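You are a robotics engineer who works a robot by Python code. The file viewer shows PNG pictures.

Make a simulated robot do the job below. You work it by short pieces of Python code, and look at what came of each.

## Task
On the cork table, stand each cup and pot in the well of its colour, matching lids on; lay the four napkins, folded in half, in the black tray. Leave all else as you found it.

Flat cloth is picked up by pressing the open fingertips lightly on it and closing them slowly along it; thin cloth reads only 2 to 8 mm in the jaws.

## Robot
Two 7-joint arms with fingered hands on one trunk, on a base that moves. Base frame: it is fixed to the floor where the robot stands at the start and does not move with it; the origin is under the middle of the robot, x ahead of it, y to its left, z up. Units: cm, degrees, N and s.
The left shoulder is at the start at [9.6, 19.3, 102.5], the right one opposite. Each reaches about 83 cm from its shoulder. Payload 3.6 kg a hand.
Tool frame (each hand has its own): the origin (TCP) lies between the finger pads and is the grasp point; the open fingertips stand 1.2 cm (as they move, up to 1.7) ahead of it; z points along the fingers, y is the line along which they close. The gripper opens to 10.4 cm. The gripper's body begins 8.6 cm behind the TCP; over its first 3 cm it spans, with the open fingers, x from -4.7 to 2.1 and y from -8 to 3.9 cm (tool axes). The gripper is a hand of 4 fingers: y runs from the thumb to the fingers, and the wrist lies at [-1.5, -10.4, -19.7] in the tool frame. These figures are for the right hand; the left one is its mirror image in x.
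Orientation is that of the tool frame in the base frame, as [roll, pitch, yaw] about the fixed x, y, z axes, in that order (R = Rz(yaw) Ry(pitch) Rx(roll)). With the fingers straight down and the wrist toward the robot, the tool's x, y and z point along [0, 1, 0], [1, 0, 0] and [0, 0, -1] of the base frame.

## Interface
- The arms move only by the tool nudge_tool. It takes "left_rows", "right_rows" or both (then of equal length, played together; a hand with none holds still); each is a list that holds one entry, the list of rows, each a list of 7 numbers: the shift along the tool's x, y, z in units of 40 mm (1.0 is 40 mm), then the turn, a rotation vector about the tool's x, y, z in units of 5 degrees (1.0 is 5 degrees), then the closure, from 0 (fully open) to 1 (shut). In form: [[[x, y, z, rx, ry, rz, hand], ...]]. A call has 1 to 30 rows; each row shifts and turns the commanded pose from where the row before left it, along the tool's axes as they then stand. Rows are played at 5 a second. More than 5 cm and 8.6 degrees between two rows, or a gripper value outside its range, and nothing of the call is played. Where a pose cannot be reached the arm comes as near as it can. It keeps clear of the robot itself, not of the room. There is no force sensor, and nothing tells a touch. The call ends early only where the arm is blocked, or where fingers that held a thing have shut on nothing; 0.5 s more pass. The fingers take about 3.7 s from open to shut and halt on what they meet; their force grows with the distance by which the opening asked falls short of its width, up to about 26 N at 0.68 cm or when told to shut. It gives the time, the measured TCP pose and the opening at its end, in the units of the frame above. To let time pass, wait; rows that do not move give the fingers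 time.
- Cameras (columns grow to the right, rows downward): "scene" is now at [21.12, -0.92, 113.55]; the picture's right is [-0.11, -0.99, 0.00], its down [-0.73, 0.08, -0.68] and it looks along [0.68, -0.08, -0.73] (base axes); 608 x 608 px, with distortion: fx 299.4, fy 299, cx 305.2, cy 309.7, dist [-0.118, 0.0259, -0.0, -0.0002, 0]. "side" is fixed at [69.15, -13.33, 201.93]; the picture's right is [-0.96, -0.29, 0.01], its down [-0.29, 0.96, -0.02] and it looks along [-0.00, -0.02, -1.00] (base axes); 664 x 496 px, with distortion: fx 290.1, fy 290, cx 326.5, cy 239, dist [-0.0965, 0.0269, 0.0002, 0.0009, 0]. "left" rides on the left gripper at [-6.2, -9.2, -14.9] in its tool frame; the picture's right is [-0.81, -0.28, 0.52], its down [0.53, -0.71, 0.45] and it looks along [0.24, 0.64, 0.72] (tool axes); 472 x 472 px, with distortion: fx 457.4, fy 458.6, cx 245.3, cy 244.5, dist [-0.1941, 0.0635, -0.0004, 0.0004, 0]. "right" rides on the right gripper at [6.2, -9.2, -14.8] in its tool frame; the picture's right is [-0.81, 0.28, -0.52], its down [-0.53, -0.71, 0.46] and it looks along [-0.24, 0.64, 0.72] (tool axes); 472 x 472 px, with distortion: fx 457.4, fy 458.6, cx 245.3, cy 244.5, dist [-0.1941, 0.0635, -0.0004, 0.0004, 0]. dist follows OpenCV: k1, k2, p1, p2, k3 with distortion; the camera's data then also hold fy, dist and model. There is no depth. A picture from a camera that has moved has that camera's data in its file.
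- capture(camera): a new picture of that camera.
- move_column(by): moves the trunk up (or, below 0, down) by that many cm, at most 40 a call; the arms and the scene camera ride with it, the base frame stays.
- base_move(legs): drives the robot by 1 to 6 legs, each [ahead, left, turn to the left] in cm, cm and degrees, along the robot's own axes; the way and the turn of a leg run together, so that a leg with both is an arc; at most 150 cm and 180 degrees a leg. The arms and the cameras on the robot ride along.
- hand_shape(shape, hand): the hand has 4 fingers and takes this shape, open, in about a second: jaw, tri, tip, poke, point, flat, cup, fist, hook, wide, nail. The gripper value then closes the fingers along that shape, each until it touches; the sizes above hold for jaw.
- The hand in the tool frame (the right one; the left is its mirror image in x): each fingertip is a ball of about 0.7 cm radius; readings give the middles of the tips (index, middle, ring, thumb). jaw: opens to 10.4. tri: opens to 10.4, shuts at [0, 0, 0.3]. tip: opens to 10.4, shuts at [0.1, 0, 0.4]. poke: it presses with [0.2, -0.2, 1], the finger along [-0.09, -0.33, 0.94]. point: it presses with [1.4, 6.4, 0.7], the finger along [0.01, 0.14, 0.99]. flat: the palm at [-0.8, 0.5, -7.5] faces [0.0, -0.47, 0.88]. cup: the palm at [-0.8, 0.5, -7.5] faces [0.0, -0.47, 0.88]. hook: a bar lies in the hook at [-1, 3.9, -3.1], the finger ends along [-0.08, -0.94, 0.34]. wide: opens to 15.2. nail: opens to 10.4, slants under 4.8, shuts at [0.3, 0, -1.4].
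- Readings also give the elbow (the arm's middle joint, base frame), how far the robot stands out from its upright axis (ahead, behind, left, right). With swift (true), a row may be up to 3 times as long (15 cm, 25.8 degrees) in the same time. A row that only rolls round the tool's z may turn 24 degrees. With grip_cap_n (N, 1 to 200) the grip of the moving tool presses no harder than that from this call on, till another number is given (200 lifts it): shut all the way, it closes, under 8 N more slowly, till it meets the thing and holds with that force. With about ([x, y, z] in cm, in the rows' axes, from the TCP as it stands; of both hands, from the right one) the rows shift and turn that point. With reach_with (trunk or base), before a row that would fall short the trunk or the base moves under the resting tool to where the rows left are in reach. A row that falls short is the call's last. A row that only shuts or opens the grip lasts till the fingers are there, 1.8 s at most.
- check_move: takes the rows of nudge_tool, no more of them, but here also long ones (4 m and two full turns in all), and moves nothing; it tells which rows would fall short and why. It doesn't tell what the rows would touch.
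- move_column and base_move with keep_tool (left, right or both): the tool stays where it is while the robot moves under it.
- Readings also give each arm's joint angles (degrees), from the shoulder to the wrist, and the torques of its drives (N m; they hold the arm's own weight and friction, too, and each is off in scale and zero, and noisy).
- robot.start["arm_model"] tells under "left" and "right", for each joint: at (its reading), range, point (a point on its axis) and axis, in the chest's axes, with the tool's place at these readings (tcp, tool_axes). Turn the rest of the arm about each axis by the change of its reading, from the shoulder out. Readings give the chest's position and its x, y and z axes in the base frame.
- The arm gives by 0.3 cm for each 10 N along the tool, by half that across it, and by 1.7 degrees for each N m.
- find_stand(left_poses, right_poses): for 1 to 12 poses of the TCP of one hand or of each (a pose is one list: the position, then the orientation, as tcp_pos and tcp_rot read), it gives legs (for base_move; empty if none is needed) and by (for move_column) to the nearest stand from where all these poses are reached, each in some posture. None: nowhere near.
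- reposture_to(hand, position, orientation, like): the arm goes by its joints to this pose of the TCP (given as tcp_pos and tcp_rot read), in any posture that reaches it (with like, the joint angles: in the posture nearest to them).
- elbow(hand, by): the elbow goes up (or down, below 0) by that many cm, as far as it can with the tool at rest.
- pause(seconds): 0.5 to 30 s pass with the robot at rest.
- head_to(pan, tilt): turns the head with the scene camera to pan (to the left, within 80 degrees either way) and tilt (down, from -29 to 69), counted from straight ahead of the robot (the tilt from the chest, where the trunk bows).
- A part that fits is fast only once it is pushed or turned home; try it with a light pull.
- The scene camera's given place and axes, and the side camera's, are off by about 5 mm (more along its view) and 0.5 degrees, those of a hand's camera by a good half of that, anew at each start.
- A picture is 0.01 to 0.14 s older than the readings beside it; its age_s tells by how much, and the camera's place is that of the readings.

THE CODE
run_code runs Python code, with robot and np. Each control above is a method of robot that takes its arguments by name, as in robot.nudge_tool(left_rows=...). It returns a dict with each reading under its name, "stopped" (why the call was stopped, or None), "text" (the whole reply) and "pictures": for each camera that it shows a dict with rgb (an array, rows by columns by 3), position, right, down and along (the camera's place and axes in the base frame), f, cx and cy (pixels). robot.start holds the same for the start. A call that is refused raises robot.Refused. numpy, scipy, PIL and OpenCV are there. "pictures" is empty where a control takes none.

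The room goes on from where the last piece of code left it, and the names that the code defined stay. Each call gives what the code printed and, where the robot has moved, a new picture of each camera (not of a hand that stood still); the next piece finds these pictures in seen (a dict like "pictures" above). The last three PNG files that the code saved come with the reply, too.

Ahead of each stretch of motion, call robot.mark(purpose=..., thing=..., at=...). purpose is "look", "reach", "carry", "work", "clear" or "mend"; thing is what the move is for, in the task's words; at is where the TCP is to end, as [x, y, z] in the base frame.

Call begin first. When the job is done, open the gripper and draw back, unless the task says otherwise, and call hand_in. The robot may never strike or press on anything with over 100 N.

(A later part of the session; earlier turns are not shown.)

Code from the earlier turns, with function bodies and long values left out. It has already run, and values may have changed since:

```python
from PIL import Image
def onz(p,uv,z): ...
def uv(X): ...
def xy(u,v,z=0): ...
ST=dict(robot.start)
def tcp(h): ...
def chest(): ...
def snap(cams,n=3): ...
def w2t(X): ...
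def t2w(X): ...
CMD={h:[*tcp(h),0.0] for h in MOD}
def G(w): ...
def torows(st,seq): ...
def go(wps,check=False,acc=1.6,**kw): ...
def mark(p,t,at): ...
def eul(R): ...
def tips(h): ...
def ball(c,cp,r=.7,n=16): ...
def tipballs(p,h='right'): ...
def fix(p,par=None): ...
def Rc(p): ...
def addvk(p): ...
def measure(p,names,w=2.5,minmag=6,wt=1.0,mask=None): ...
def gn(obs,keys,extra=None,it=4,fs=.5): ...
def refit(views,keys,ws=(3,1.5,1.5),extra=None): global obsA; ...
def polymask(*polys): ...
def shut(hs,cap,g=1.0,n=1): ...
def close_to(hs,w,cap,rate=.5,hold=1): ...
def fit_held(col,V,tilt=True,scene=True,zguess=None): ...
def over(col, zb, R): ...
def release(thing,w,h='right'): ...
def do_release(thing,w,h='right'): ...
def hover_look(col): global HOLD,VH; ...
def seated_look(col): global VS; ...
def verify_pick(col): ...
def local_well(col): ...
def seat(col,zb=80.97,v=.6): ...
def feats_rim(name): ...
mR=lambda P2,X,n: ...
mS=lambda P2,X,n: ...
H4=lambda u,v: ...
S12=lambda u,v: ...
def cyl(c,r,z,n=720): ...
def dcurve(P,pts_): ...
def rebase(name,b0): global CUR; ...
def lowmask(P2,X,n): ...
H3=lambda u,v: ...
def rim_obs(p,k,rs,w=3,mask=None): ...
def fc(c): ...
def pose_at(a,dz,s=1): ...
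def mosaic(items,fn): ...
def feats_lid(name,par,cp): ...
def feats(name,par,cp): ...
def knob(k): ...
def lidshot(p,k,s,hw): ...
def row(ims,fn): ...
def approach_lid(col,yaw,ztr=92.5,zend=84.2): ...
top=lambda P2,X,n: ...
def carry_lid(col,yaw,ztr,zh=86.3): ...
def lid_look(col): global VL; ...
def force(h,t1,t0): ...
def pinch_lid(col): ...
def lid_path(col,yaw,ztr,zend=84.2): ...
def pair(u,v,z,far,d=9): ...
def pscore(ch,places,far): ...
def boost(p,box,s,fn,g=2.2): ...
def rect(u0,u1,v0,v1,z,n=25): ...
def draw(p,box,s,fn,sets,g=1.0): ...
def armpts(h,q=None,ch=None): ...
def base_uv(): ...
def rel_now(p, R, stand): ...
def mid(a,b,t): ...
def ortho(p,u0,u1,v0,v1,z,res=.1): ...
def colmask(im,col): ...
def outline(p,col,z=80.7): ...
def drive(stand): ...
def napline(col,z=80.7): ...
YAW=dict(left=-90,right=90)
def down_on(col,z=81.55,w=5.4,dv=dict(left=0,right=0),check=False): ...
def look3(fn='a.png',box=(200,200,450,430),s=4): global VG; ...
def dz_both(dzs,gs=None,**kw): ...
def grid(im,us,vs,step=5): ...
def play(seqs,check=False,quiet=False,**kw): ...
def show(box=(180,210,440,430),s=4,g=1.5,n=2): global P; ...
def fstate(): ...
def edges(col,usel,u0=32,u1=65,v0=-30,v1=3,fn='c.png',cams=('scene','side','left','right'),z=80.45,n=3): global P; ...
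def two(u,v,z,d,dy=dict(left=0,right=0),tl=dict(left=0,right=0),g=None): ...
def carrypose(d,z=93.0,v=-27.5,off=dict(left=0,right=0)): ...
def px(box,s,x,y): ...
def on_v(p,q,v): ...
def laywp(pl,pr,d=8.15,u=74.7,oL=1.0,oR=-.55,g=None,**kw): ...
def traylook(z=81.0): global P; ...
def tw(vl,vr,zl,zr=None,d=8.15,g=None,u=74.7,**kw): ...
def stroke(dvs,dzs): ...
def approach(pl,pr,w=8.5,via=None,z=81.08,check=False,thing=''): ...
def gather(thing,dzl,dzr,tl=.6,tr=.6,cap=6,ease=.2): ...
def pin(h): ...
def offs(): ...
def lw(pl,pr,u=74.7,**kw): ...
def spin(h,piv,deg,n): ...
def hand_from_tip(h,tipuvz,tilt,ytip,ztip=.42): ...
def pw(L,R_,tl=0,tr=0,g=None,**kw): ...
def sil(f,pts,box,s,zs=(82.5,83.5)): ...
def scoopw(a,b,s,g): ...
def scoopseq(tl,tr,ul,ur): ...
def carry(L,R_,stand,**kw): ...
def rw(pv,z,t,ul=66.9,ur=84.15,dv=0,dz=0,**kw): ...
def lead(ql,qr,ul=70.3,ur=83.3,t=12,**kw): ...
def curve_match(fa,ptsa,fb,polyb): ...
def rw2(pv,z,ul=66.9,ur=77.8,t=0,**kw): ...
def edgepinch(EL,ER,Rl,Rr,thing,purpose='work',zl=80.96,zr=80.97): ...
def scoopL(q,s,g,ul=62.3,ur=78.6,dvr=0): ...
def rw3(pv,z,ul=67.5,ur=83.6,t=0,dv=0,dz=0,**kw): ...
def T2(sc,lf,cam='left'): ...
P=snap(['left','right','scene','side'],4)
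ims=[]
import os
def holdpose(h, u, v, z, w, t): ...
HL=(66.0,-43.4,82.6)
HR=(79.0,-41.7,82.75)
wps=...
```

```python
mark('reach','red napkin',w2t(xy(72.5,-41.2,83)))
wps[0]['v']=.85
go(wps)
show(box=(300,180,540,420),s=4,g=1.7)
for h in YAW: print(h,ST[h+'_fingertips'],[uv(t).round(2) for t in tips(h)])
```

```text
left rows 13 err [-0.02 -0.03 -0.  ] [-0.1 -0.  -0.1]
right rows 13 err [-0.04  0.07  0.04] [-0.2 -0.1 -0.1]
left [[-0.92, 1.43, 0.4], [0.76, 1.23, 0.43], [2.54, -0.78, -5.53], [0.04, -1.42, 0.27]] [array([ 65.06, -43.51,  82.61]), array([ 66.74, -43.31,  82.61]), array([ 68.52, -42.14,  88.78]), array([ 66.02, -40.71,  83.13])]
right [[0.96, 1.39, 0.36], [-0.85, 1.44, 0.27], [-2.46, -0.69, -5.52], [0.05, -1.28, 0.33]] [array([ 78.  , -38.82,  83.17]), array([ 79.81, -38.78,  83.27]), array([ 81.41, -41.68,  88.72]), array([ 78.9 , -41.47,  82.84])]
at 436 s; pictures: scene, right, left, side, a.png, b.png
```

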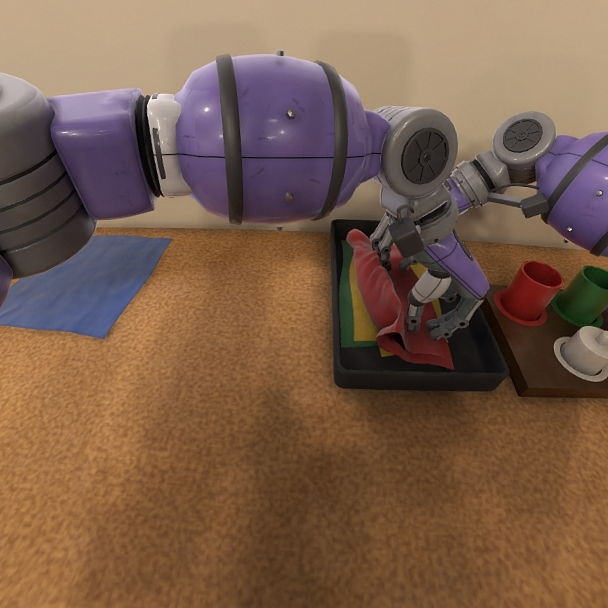

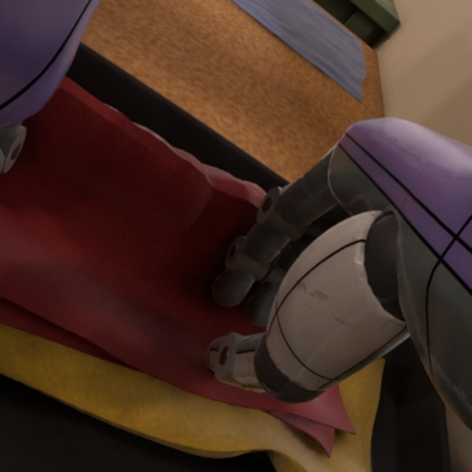

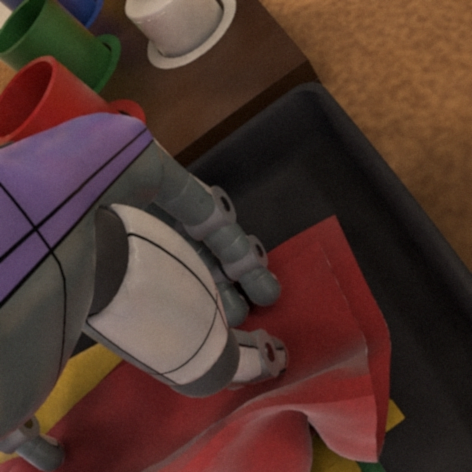

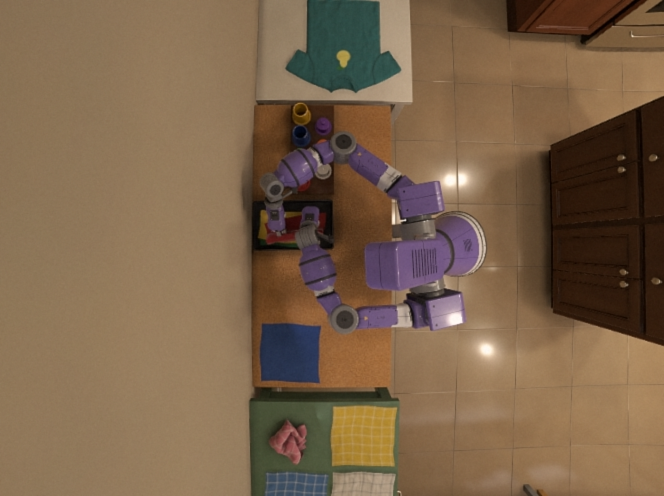

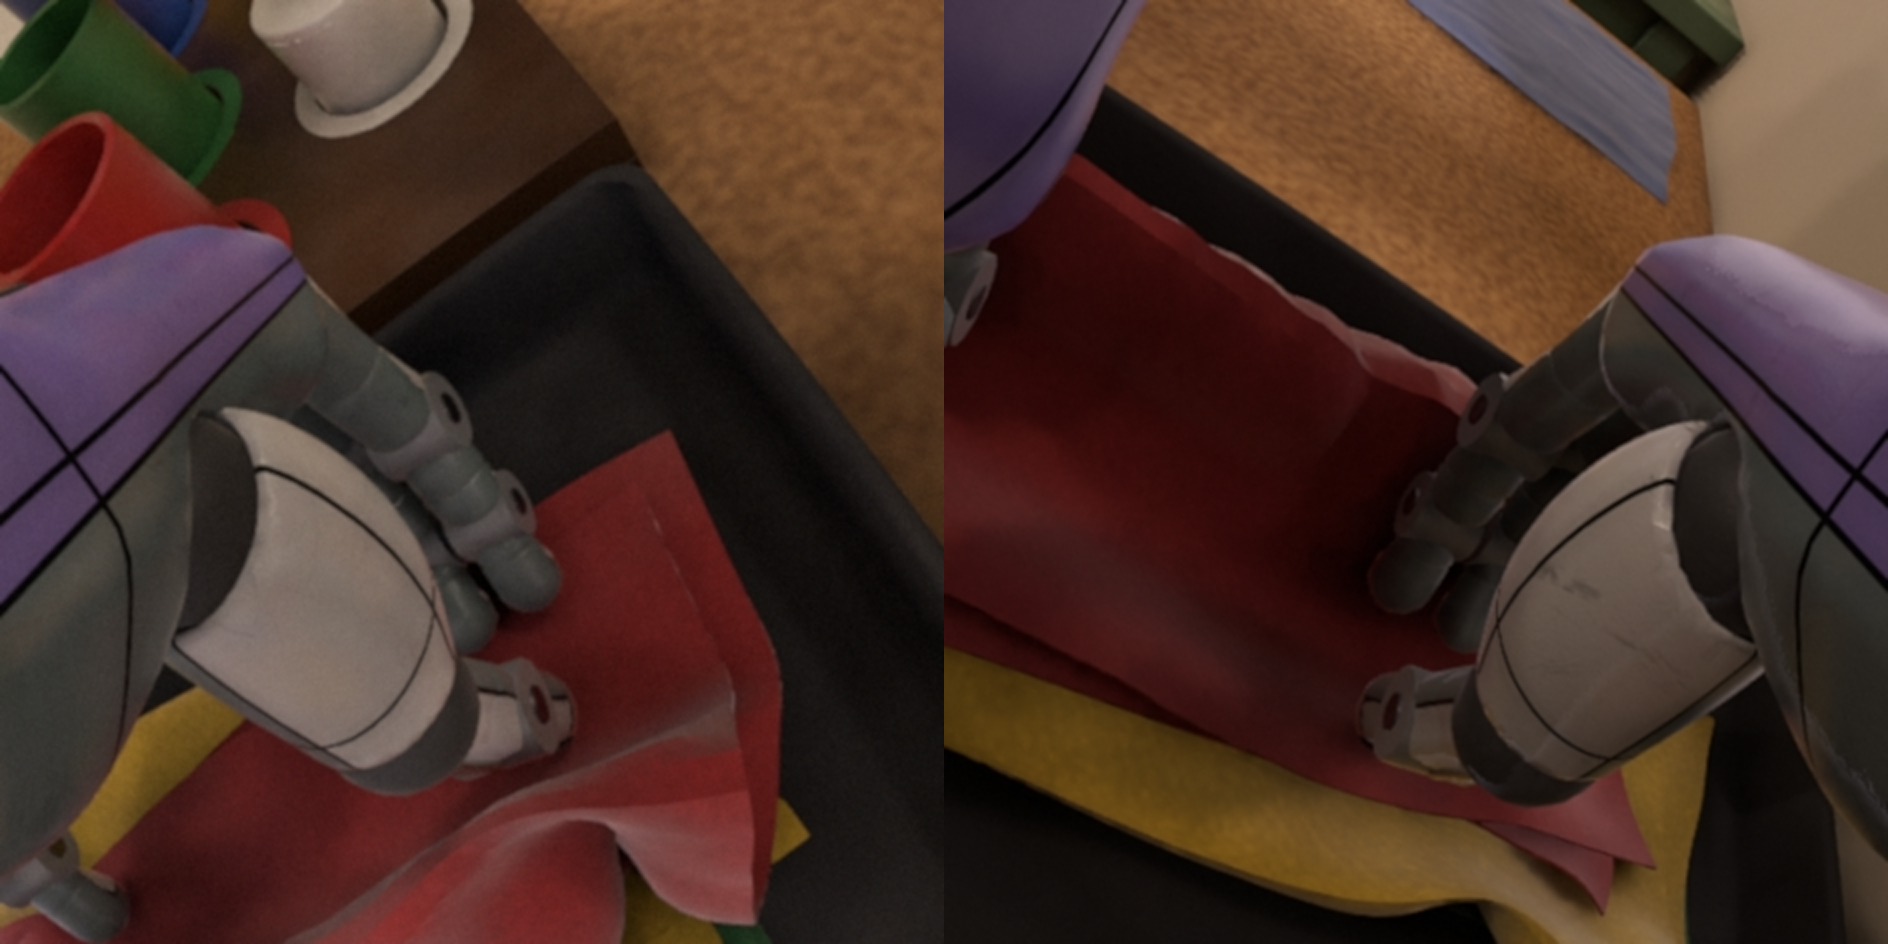

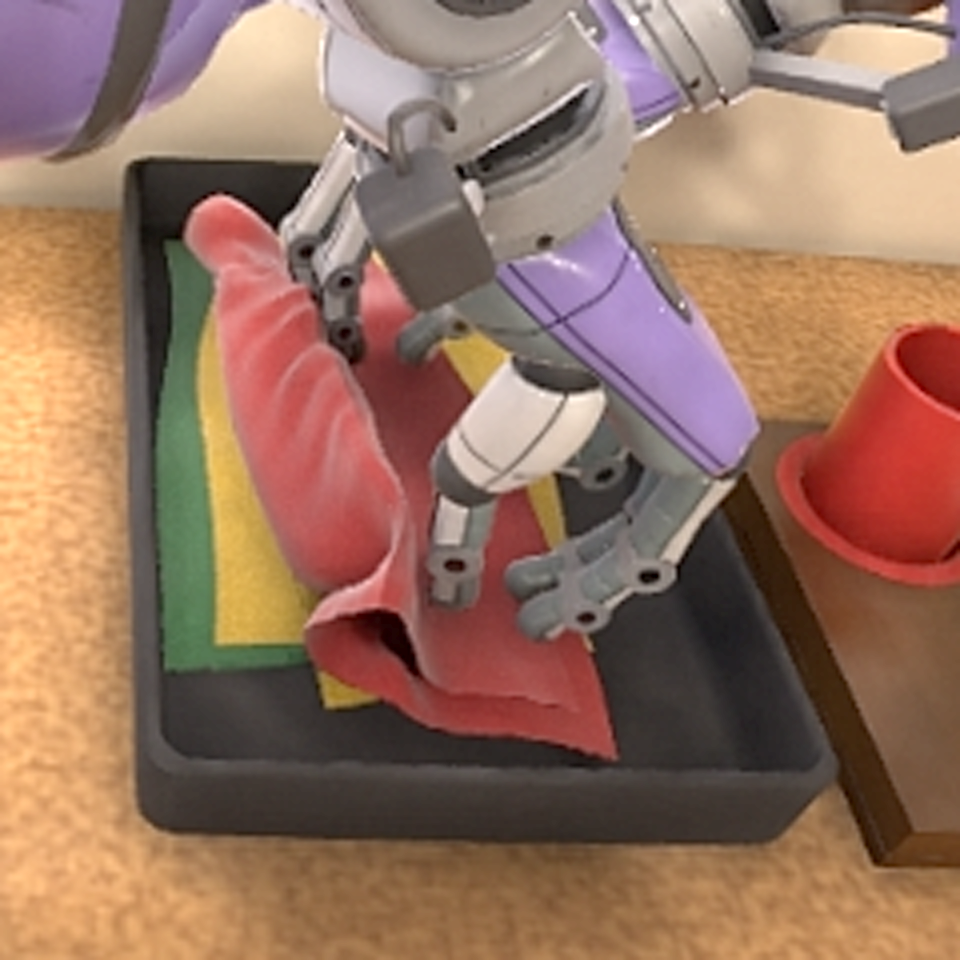

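```python
mark('work','red napkin',w2t(xy(72.5,-38.3,83)))
N=14; rows={'left':[],'right':[]}
rows['left'].append(holdpose('left',HL[0],HL[1],HL[2]-.35,1.3,10)); rows['right'].append(holdpose('right',HR[0],HR[1],HR[2]-.35,1.3,10))
for k in range(1,N+1):
    f=k/N
    rows['left'].append(holdpose('left',HL[0],HL[1],HL[2]-.35,1.3+f*6.1,10-4*f))
    rows['right'].append(holdpose('right',HR[0],HR[1],HR[2]-.35,1.3+f*4.9,10-3*f))
play(rows)
show(box=(300,180,540,420),s=4,g=1.7)
for h in YAW: print(h,ST[h+'_fingertips'],[uv(t).round(2) for t in tips(h)])
```

```text
left rows 15 err [ 0.03  0.02 -0.01] [-0.2 -0.4  0. ]
right rows 15 err [-0.09  0.1   0.01] [ 0.2  0.1 -0.2]
left [[-0.89, 4.39, 0.39], [0.89, 4.43, 0.4], [2.54, -0.78, -5.53], [-0.01, -4.48, 0.43]] [array([ 65.15, -43.38,  82.29]), array([ 66.93, -43.42,  82.29]), array([ 68.54, -38.82,  88.71]), array([ 66.01, -34.55,  83.14])]
right [[0.92, 3.81, 0.35], [-0.72, 3.84, 0.46], [-2.46, -0.69, -5.52], [0.01, -3.9, 0.27]] [array([ 78.  , -33.94,  83.36]), array([ 79.64, -33.91,  83.25]), array([ 81.36, -39.15,  88.62]), array([ 78.89, -41.61,  82.47])]
at 439 s; pictures: scene, right, left, side, a.png, b.png
```

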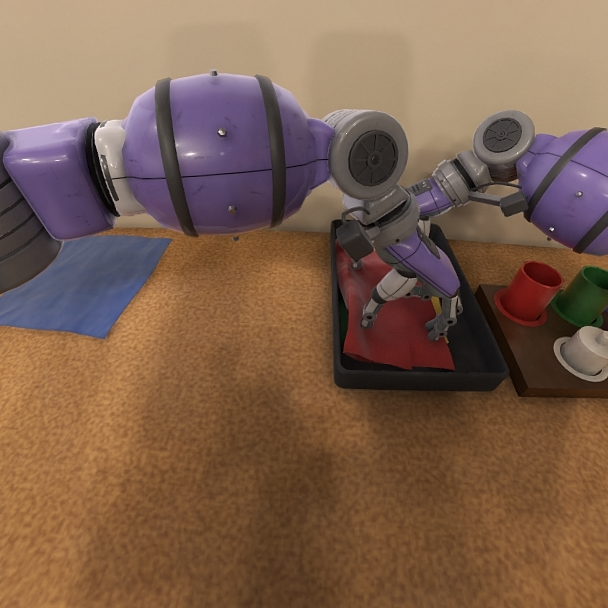

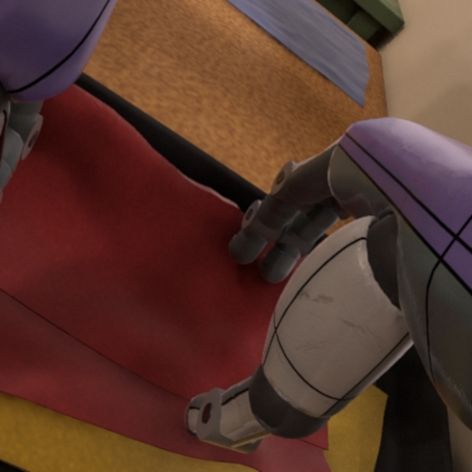

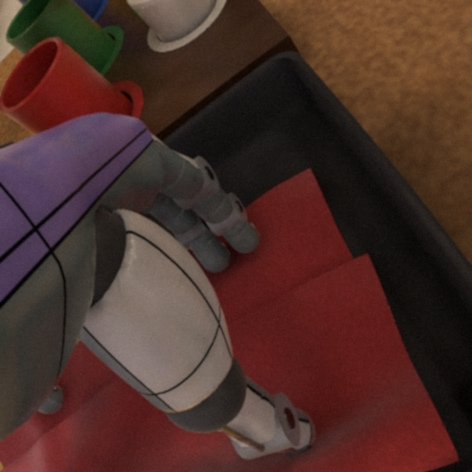

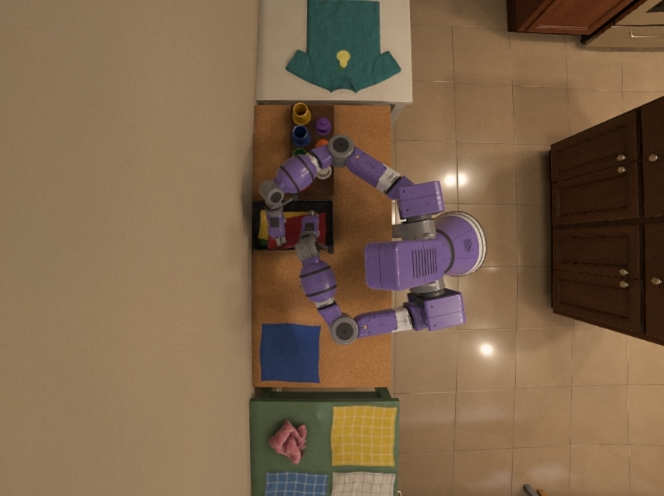

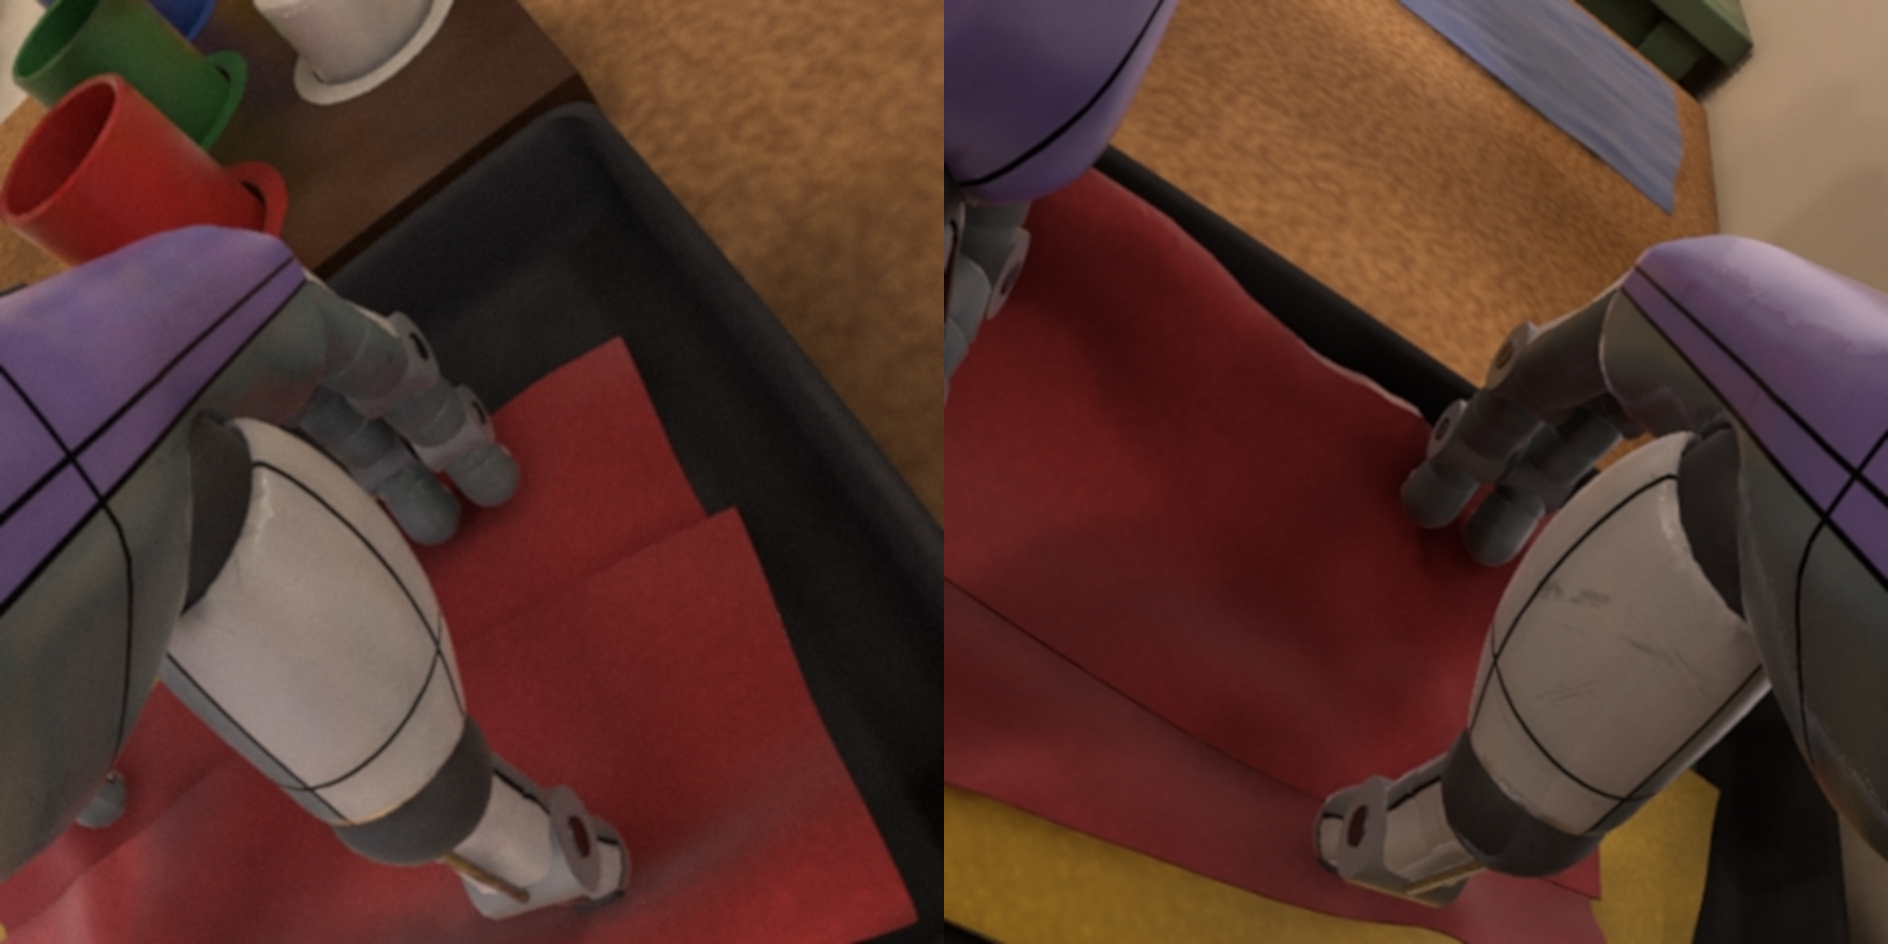

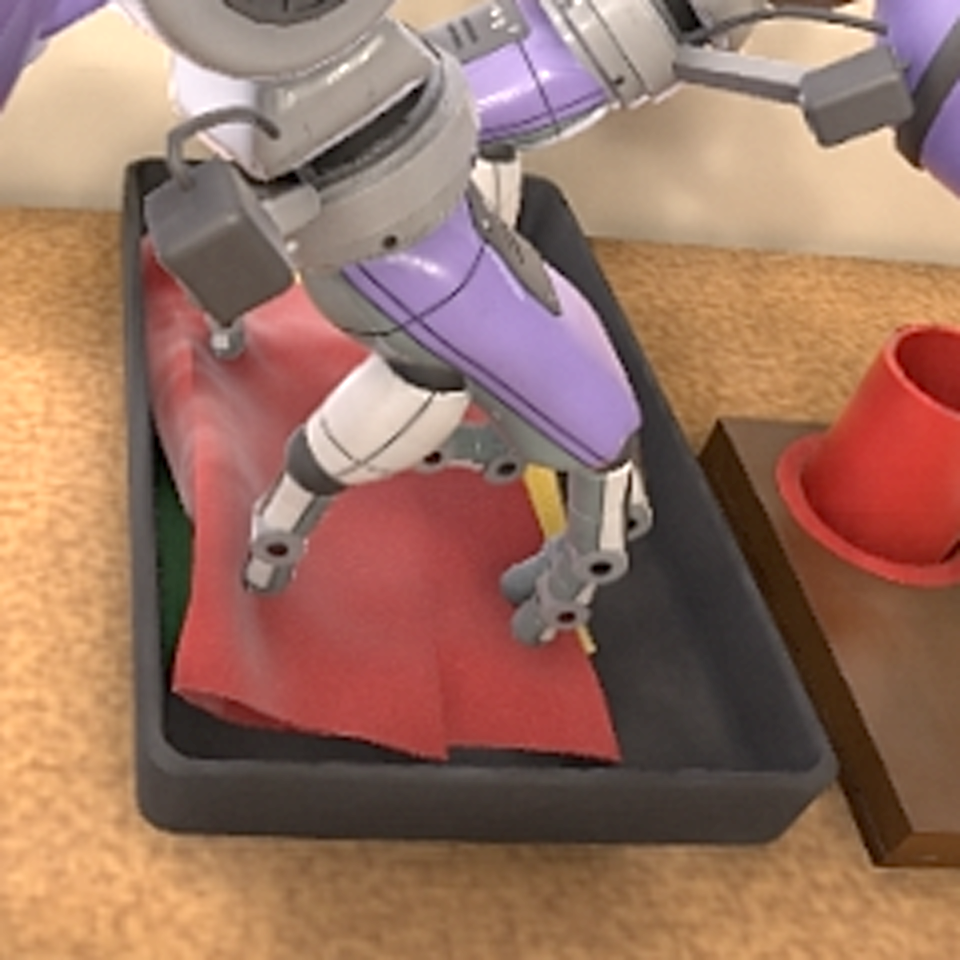

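```python
def views(z=82.0,cams=('scene','side','left','right'),fn='d.png',g=1.9,n=3,u0=57,u1=92,v0=-52,v1=-29):
    global P
    P=snap(list(cams),n); ims=[]
    for c in cams:
        im,us,vs=ortho(P[c],u0,u1,v0,v1,z,.045); ims.append(grid((255*np.clip(im/255*g,0,1)**.85).astype(np.uint8),us,vs))
    Image.fromarray(np.hstack(ims)).save(fn)
views()
def RZ(p_,z,cam='right'): return uv(onz(P[cam],(np.array(p_)-([944,0] if cam=='right' else 0))/2,z)[0]).round(1)
print('top edge R',[RZ(p_,82.2) for p_ in ((948,580),(1130,695),(1320,795),(1600,897))])
print('bot edge R',[RZ(p_,82.2) for p_ in ((948,785),(1130,835),(1320,912),(1440,930))])
print('top near',T2((445,762),(737,507)),'bot near',T2((620,762),(622,338)),'fold near',T2((173,690),(917,918)))
```

```text
top edge R [array([ 70.5, -40.9,  82.2]), array([ 74.1, -41. ,  82.2]), array([ 78. , -41. ,  82.2]), array([ 84.7, -40.2,  82.2])]
bot edge R [array([ 72.3, -43.9,  82.2]), array([ 75.2, -43.3,  82.2]), array([ 78.7, -43. ,  82.2]), array([ 81.1, -42.3,  82.2])]
top near (array([ 60.5, -40.6,  80.1]), [array([ 1.1, -0.4]), array([2.3, 2.4])]) bot near (array([ 60.7, -46.5,  80.1]), [array([ 0.6, -0.4]), array([1.4, 1.1])]) fold near (array([ 61.3, -31.5,  82.4]), [array([1.3, 0.2]), array([1.8, 5.2])])
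at 439 s; pictures: none, as the robot has not moved
```

```python
def leadpose(h,u,v,z,w,t):
    # left-hand-side tip at u,v,z ; t>0 lifts the other tip
    if h=='left': p,R=hand_from_tip(h,(u,v,z),t,-.75-w/2,.38)
    else: p,R=hand_from_tip(h,(u,v,z),-t,.72+w/2,.4)
    return (p,R,G(w))
mark('mend','red napkin',w2t(xy(72.3,-40.5,83)))
wps=[dict(left=leadpose('left',66.0,-34.6,82.85,7.4,5),right=leadpose('right',78.9,-34.05,83.0,6.2,6),v=1.5,b=.3),
     dict(left=leadpose('left',65.8,-36.9,82.5,7.4,7),right=leadpose('right',78.7,-35.05,82.75,6.2,8),v=.5)]
r=go(wps,check=True); print(r['text'][:60])
go(wps)
show(box=(300,180,540,420),s=4,g=1.7)
for h in YAW: print(h,[uv(t).round(2) for t in tips(h)])
```

```text
10 rows; every row is in reach
left fingertips at the last pose, as now bent (base frame): [[75.5, -24.7, 83.6], [77.1, -24.2, 83.6], [77.0, -18.2, 88.8], [73.7, -16.0, 82.5]]
right fingertips at the last pose, as now bent (base frame): [[84.6, -10.6, 82.8], [86.2, -10.1, 82.8], [88.9, -13.1, 89.2], [87.7, -17.6, 83.9]]
every row is in reach
left fingertips at the last pose, as n
left rows 10 err [ 0.19  2.22 -0.12] [9.4 2.7 0. ]
right rows 10 err [ 0.18  1.1  -0.3 ] [11.1  3.2 -0.1]
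STOPPED stopped in row 2 (left hand): the held thing left the tool; the commanded pose is now the measured one
left [array([ 65.11, -43.42,  82.69]), array([ 66.86, -43.39,  82.67]), array([ 68.45, -38.57,  88.95]), array([ 66.03, -34.61,  83.25])]
right [array([ 77.97, -33.85,  83.26]), array([ 79.61, -33.82,  83.16]), array([ 81.32, -38.71,  88.86]), array([ 78.87, -41.56,  82.87])]
at 440 s; pictures: scene, right, left, side, a.png, b.png
```

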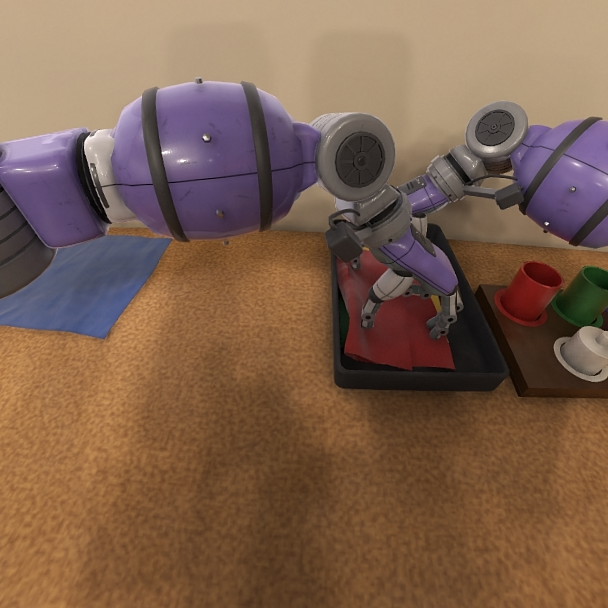

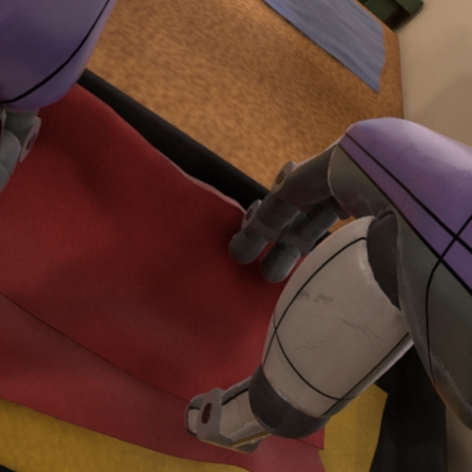

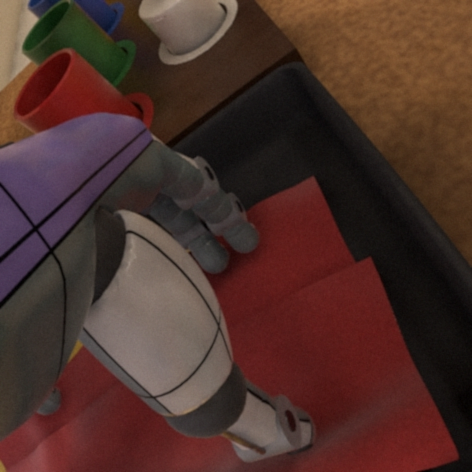

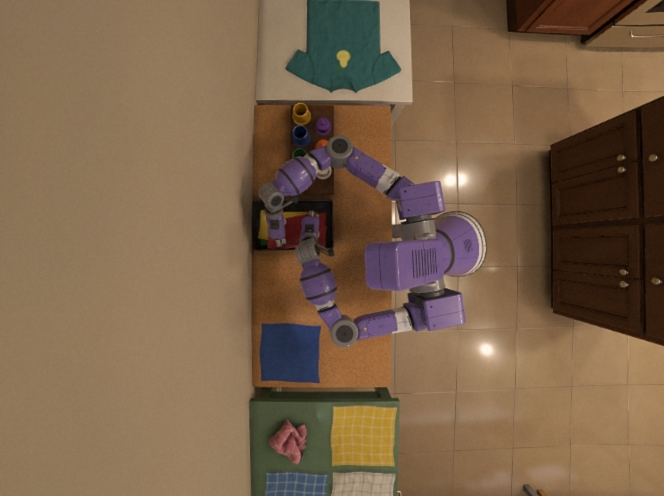

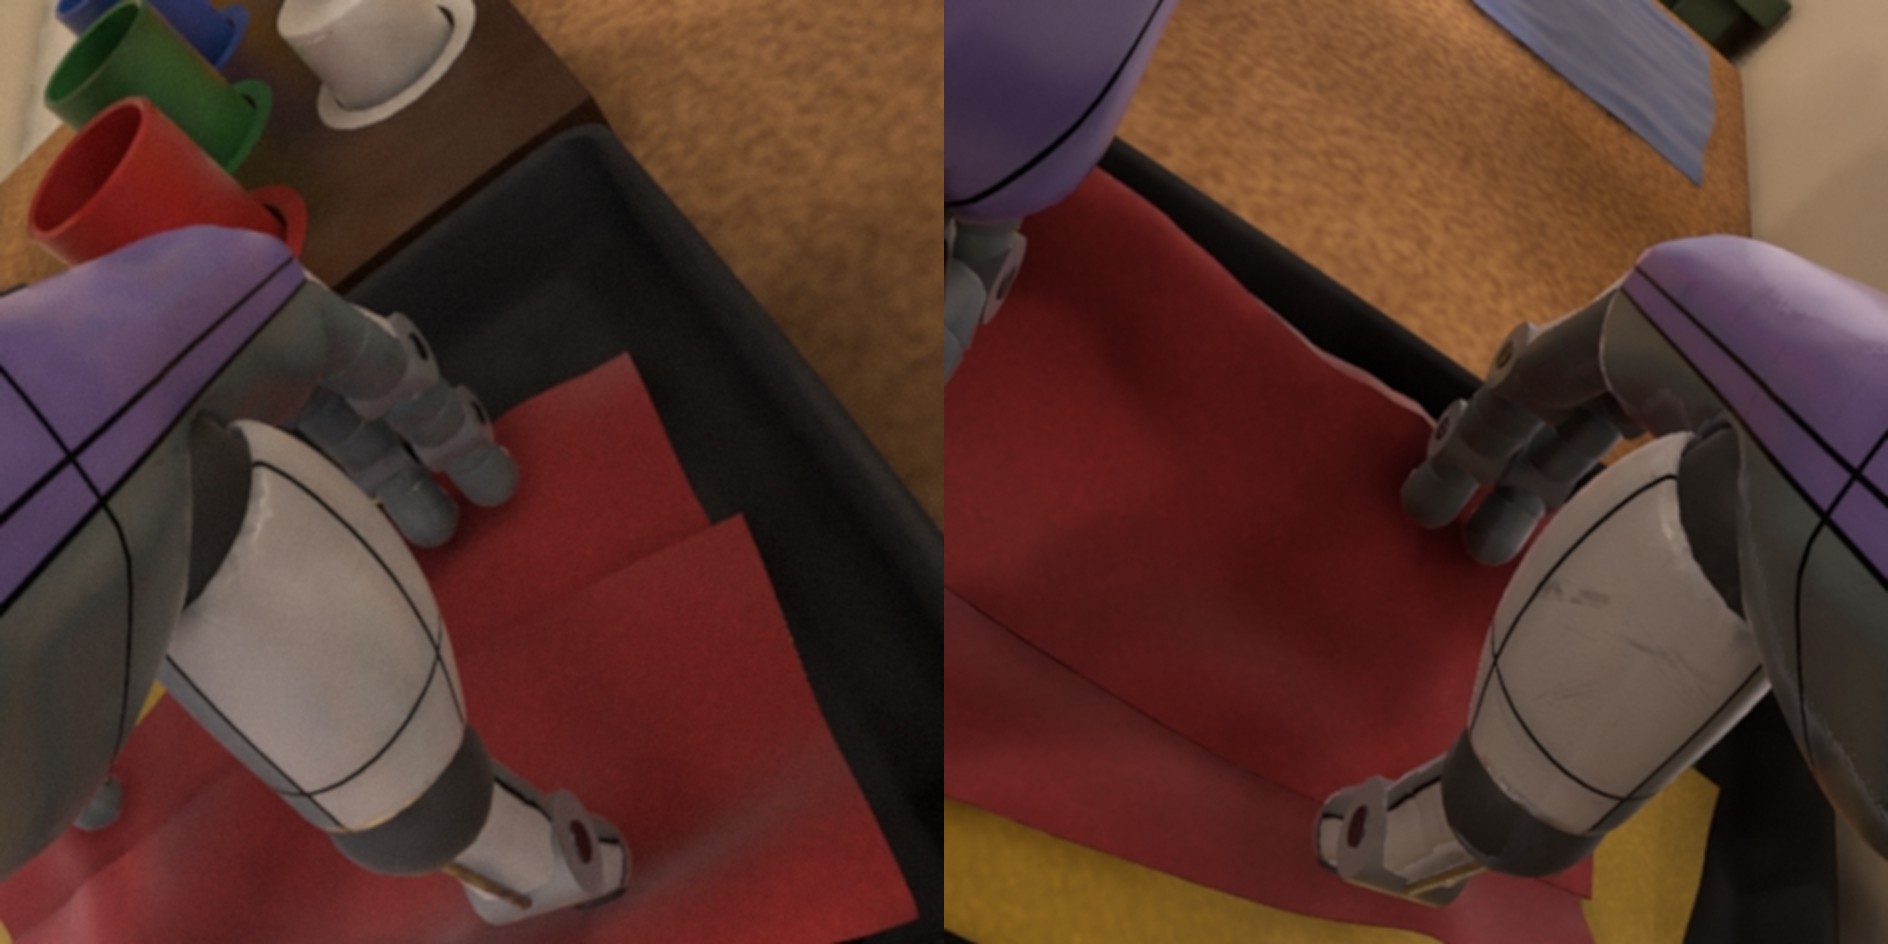

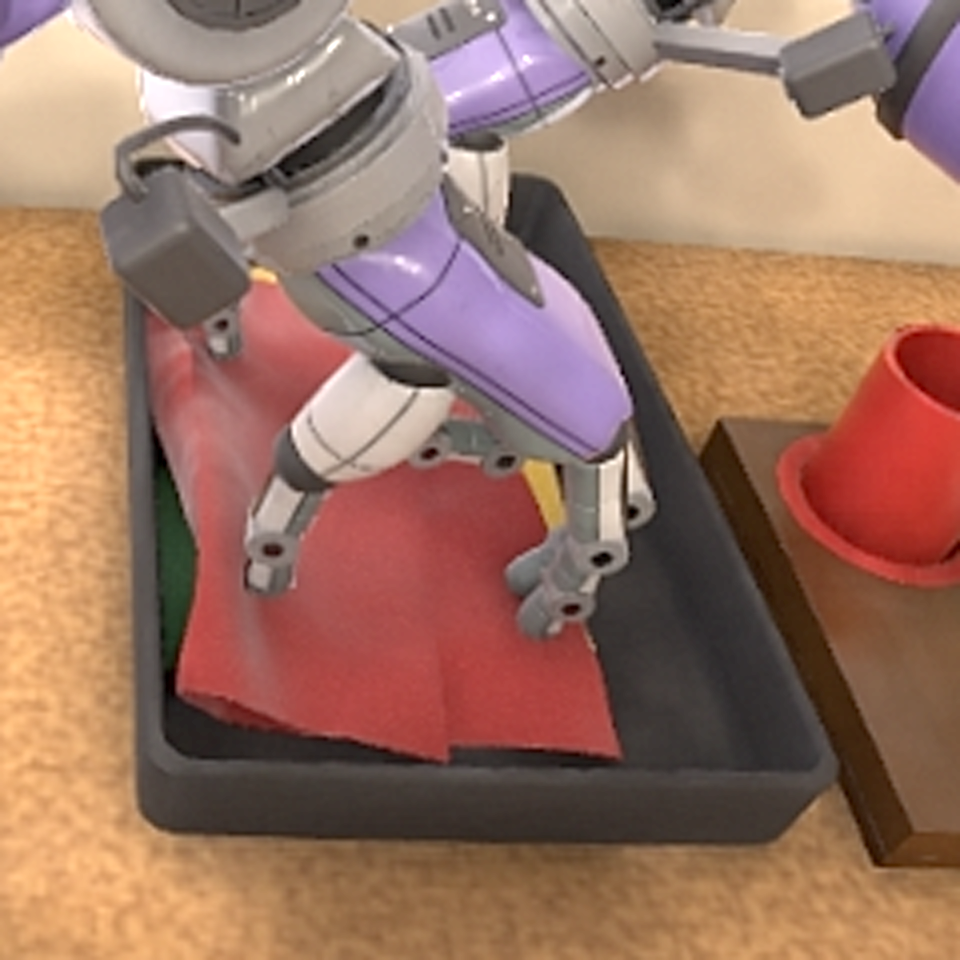

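```python
for h in YAW: print(h,CMD[h][0].round(2),tcp(h)[0].round(2),CMD[h][2])
go(wps)
show(box=(300,180,540,420),s=4,g=1.7)
for h in YAW: print(h,[uv(t).round(2) for t in tips(h)])
```

```text
left [ 74.54 -18.01  83.3 ] [ 74.54 -18.01  83.3 ] 0.28846153846153844
right [ 86.46 -12.92  83.38] [ 86.46 -12.92  83.38] 0.40384615384615385
left rows 9 err [ 0.03 -0.   -0.03] [ 0.3  0.1 -0.1]
right rows 9 err [ 0.05 -0.05  0.02] [ 0.1  0.  -0.2]
left [array([ 64.93, -45.68,  83.51]), array([ 66.68, -45.65,  83.48]), array([ 68.3 , -39.87,  88.87]), array([ 65.83, -36.88,  82.6 ])]
right [array([ 77.84, -35.1 ,  82.83]), array([ 79.48, -35.09,  82.72]), array([ 81.21, -38.76,  89.26]), array([ 78.73, -42.73,  83.97])]
at 442 s; pictures: scene, right, left, side, a.png, b.png
```

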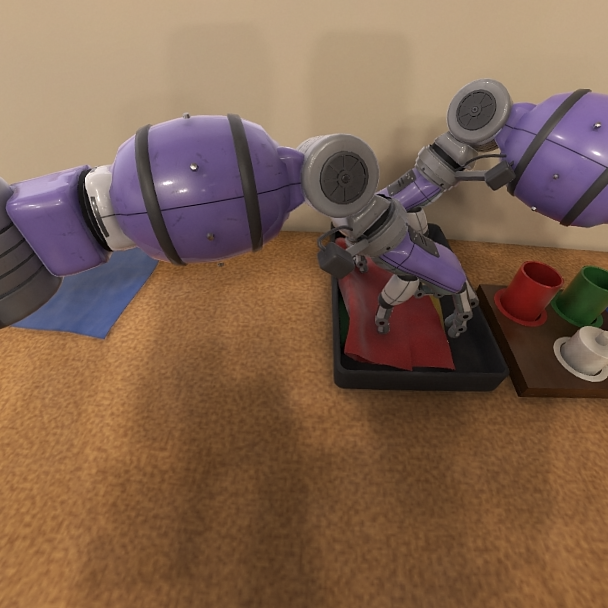

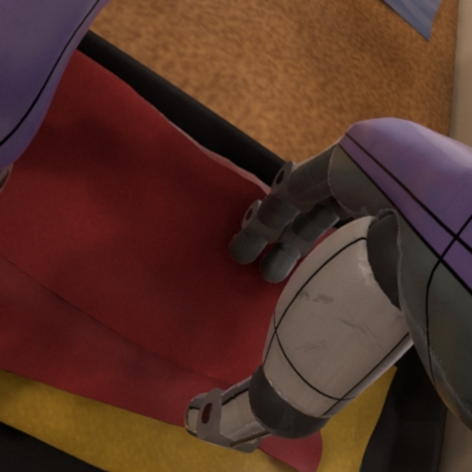

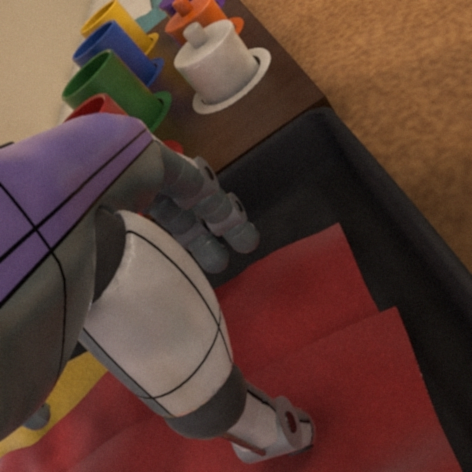

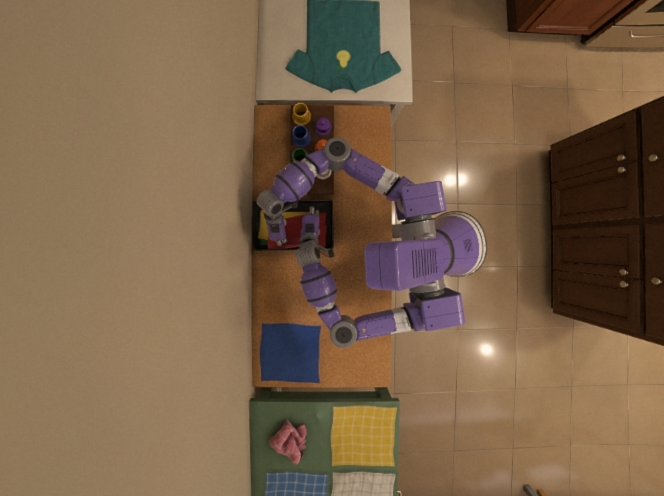

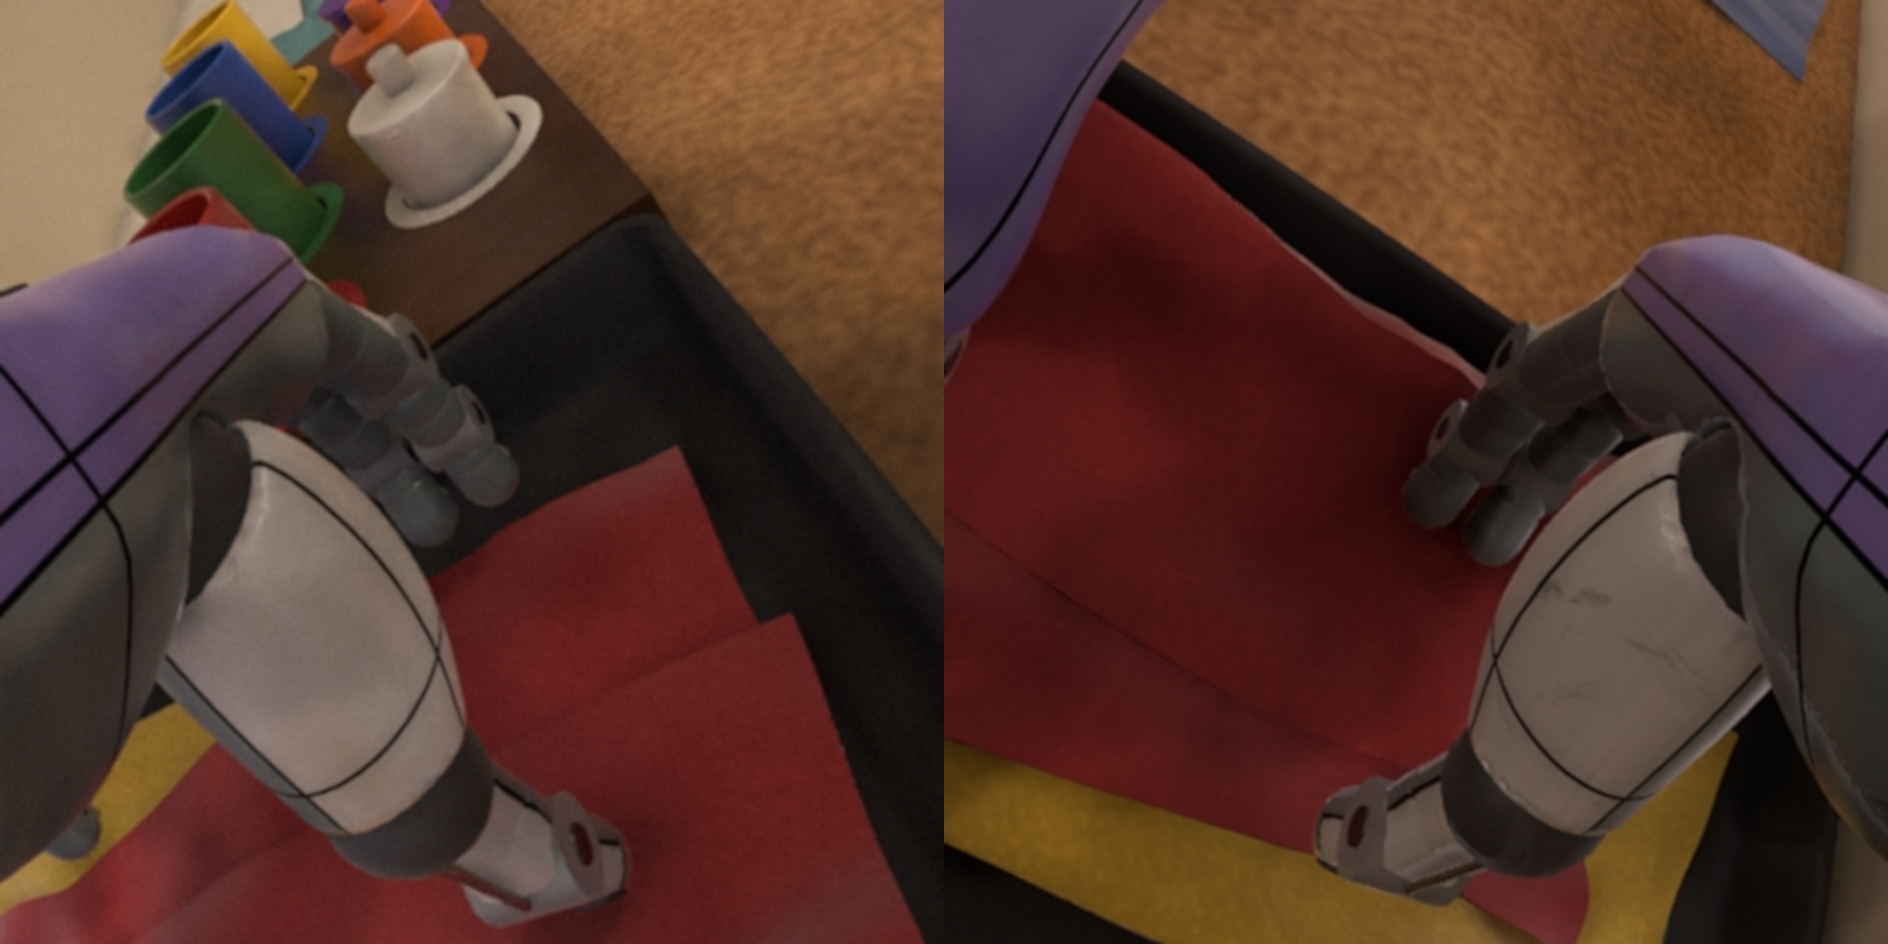

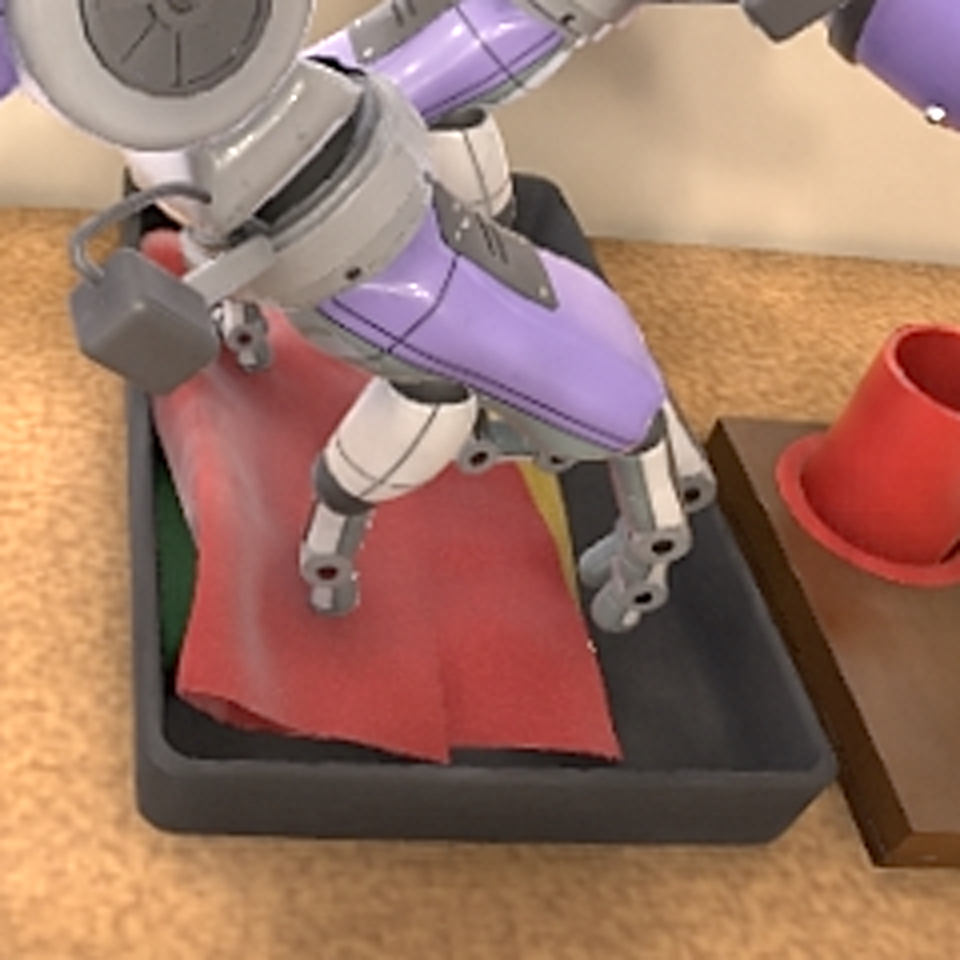

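```python
mark('mend','red napkin',w2t(xy(72.3,-41,82.6)))
wps=[dict(left=leadpose('left',65.6,-38.3,83.0,3.4,10),right=leadpose('right',78.7,-38.5,83.2,3.0,10),v=.55,b=.3),
     dict(left=leadpose('left',65.6,-38.7,82.5,3.4,10),right=leadpose('right',78.7,-38.9,82.7,3.0,10),v=.5)]
go(wps)
t0={h:np.array(ST[h+'_joint torques']) for h in YAW}
go([dict(left=leadpose('left',65.6,-38.7,81.95,3.4,10),right=leadpose('right',78.7,-38.9,82.1,3.0,10),v=.3)])
fstate()
show(box=(300,180,540,420),s=4,g=1.7)
```

```text
left rows 5 err [-0.01 -0.04  0.  ] [ 0.3  0.2 -0.1]
right rows 5 err [-0.03 -0.03  0.03] [ 0.2 -0.1 -0.2]
left rows 2 err [-0.02 -0.07  0.04] [ 0.2  0.1 -0.1]
right rows 2 err [-0.01 -0.05 -0.01] [ 0.2 -0.1 -0.2]
t 444.6 stopped None base [ 17.99 -29.97] 9.6 chest [33.73, -20.05, 103.62]
left [ 65.55 -41.17  82.79] yaw -90.1 zaxis [-0.0, -0.17, -0.985] w 3.36 q [122.5, 11.4, -88.4, 91.8, 105.2, -47.4, -27.0]
right [ 78.66 -41.13  82.87] yaw 89.8 zaxis [0.003, -0.17, -0.985] w 3.14 q [120.5, 48.9, -77.3, 82.7, 104.8, -78.7, -47.9]
left [ 2.8 -2.8 -1.8] [[-0.93, 2.33, 0.34], [0.89, 2.44, 0.4], [2.47, -0.71, -5.44], [0.05, -2.51, 0.32]] [82.85 82.81 88.03 82.05]
right [ 0.3  0.5 -0.4] [[0.88, 2.2, 0.39], [-0.9, 2.18, 0.43], [-2.53, -0.7, -5.55], [0.0, -2.29, 0.38]] [82.11 82.08 88.47 82.89]
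at 445 s; pictures: scene, right, left, side, a.png, b.png
```

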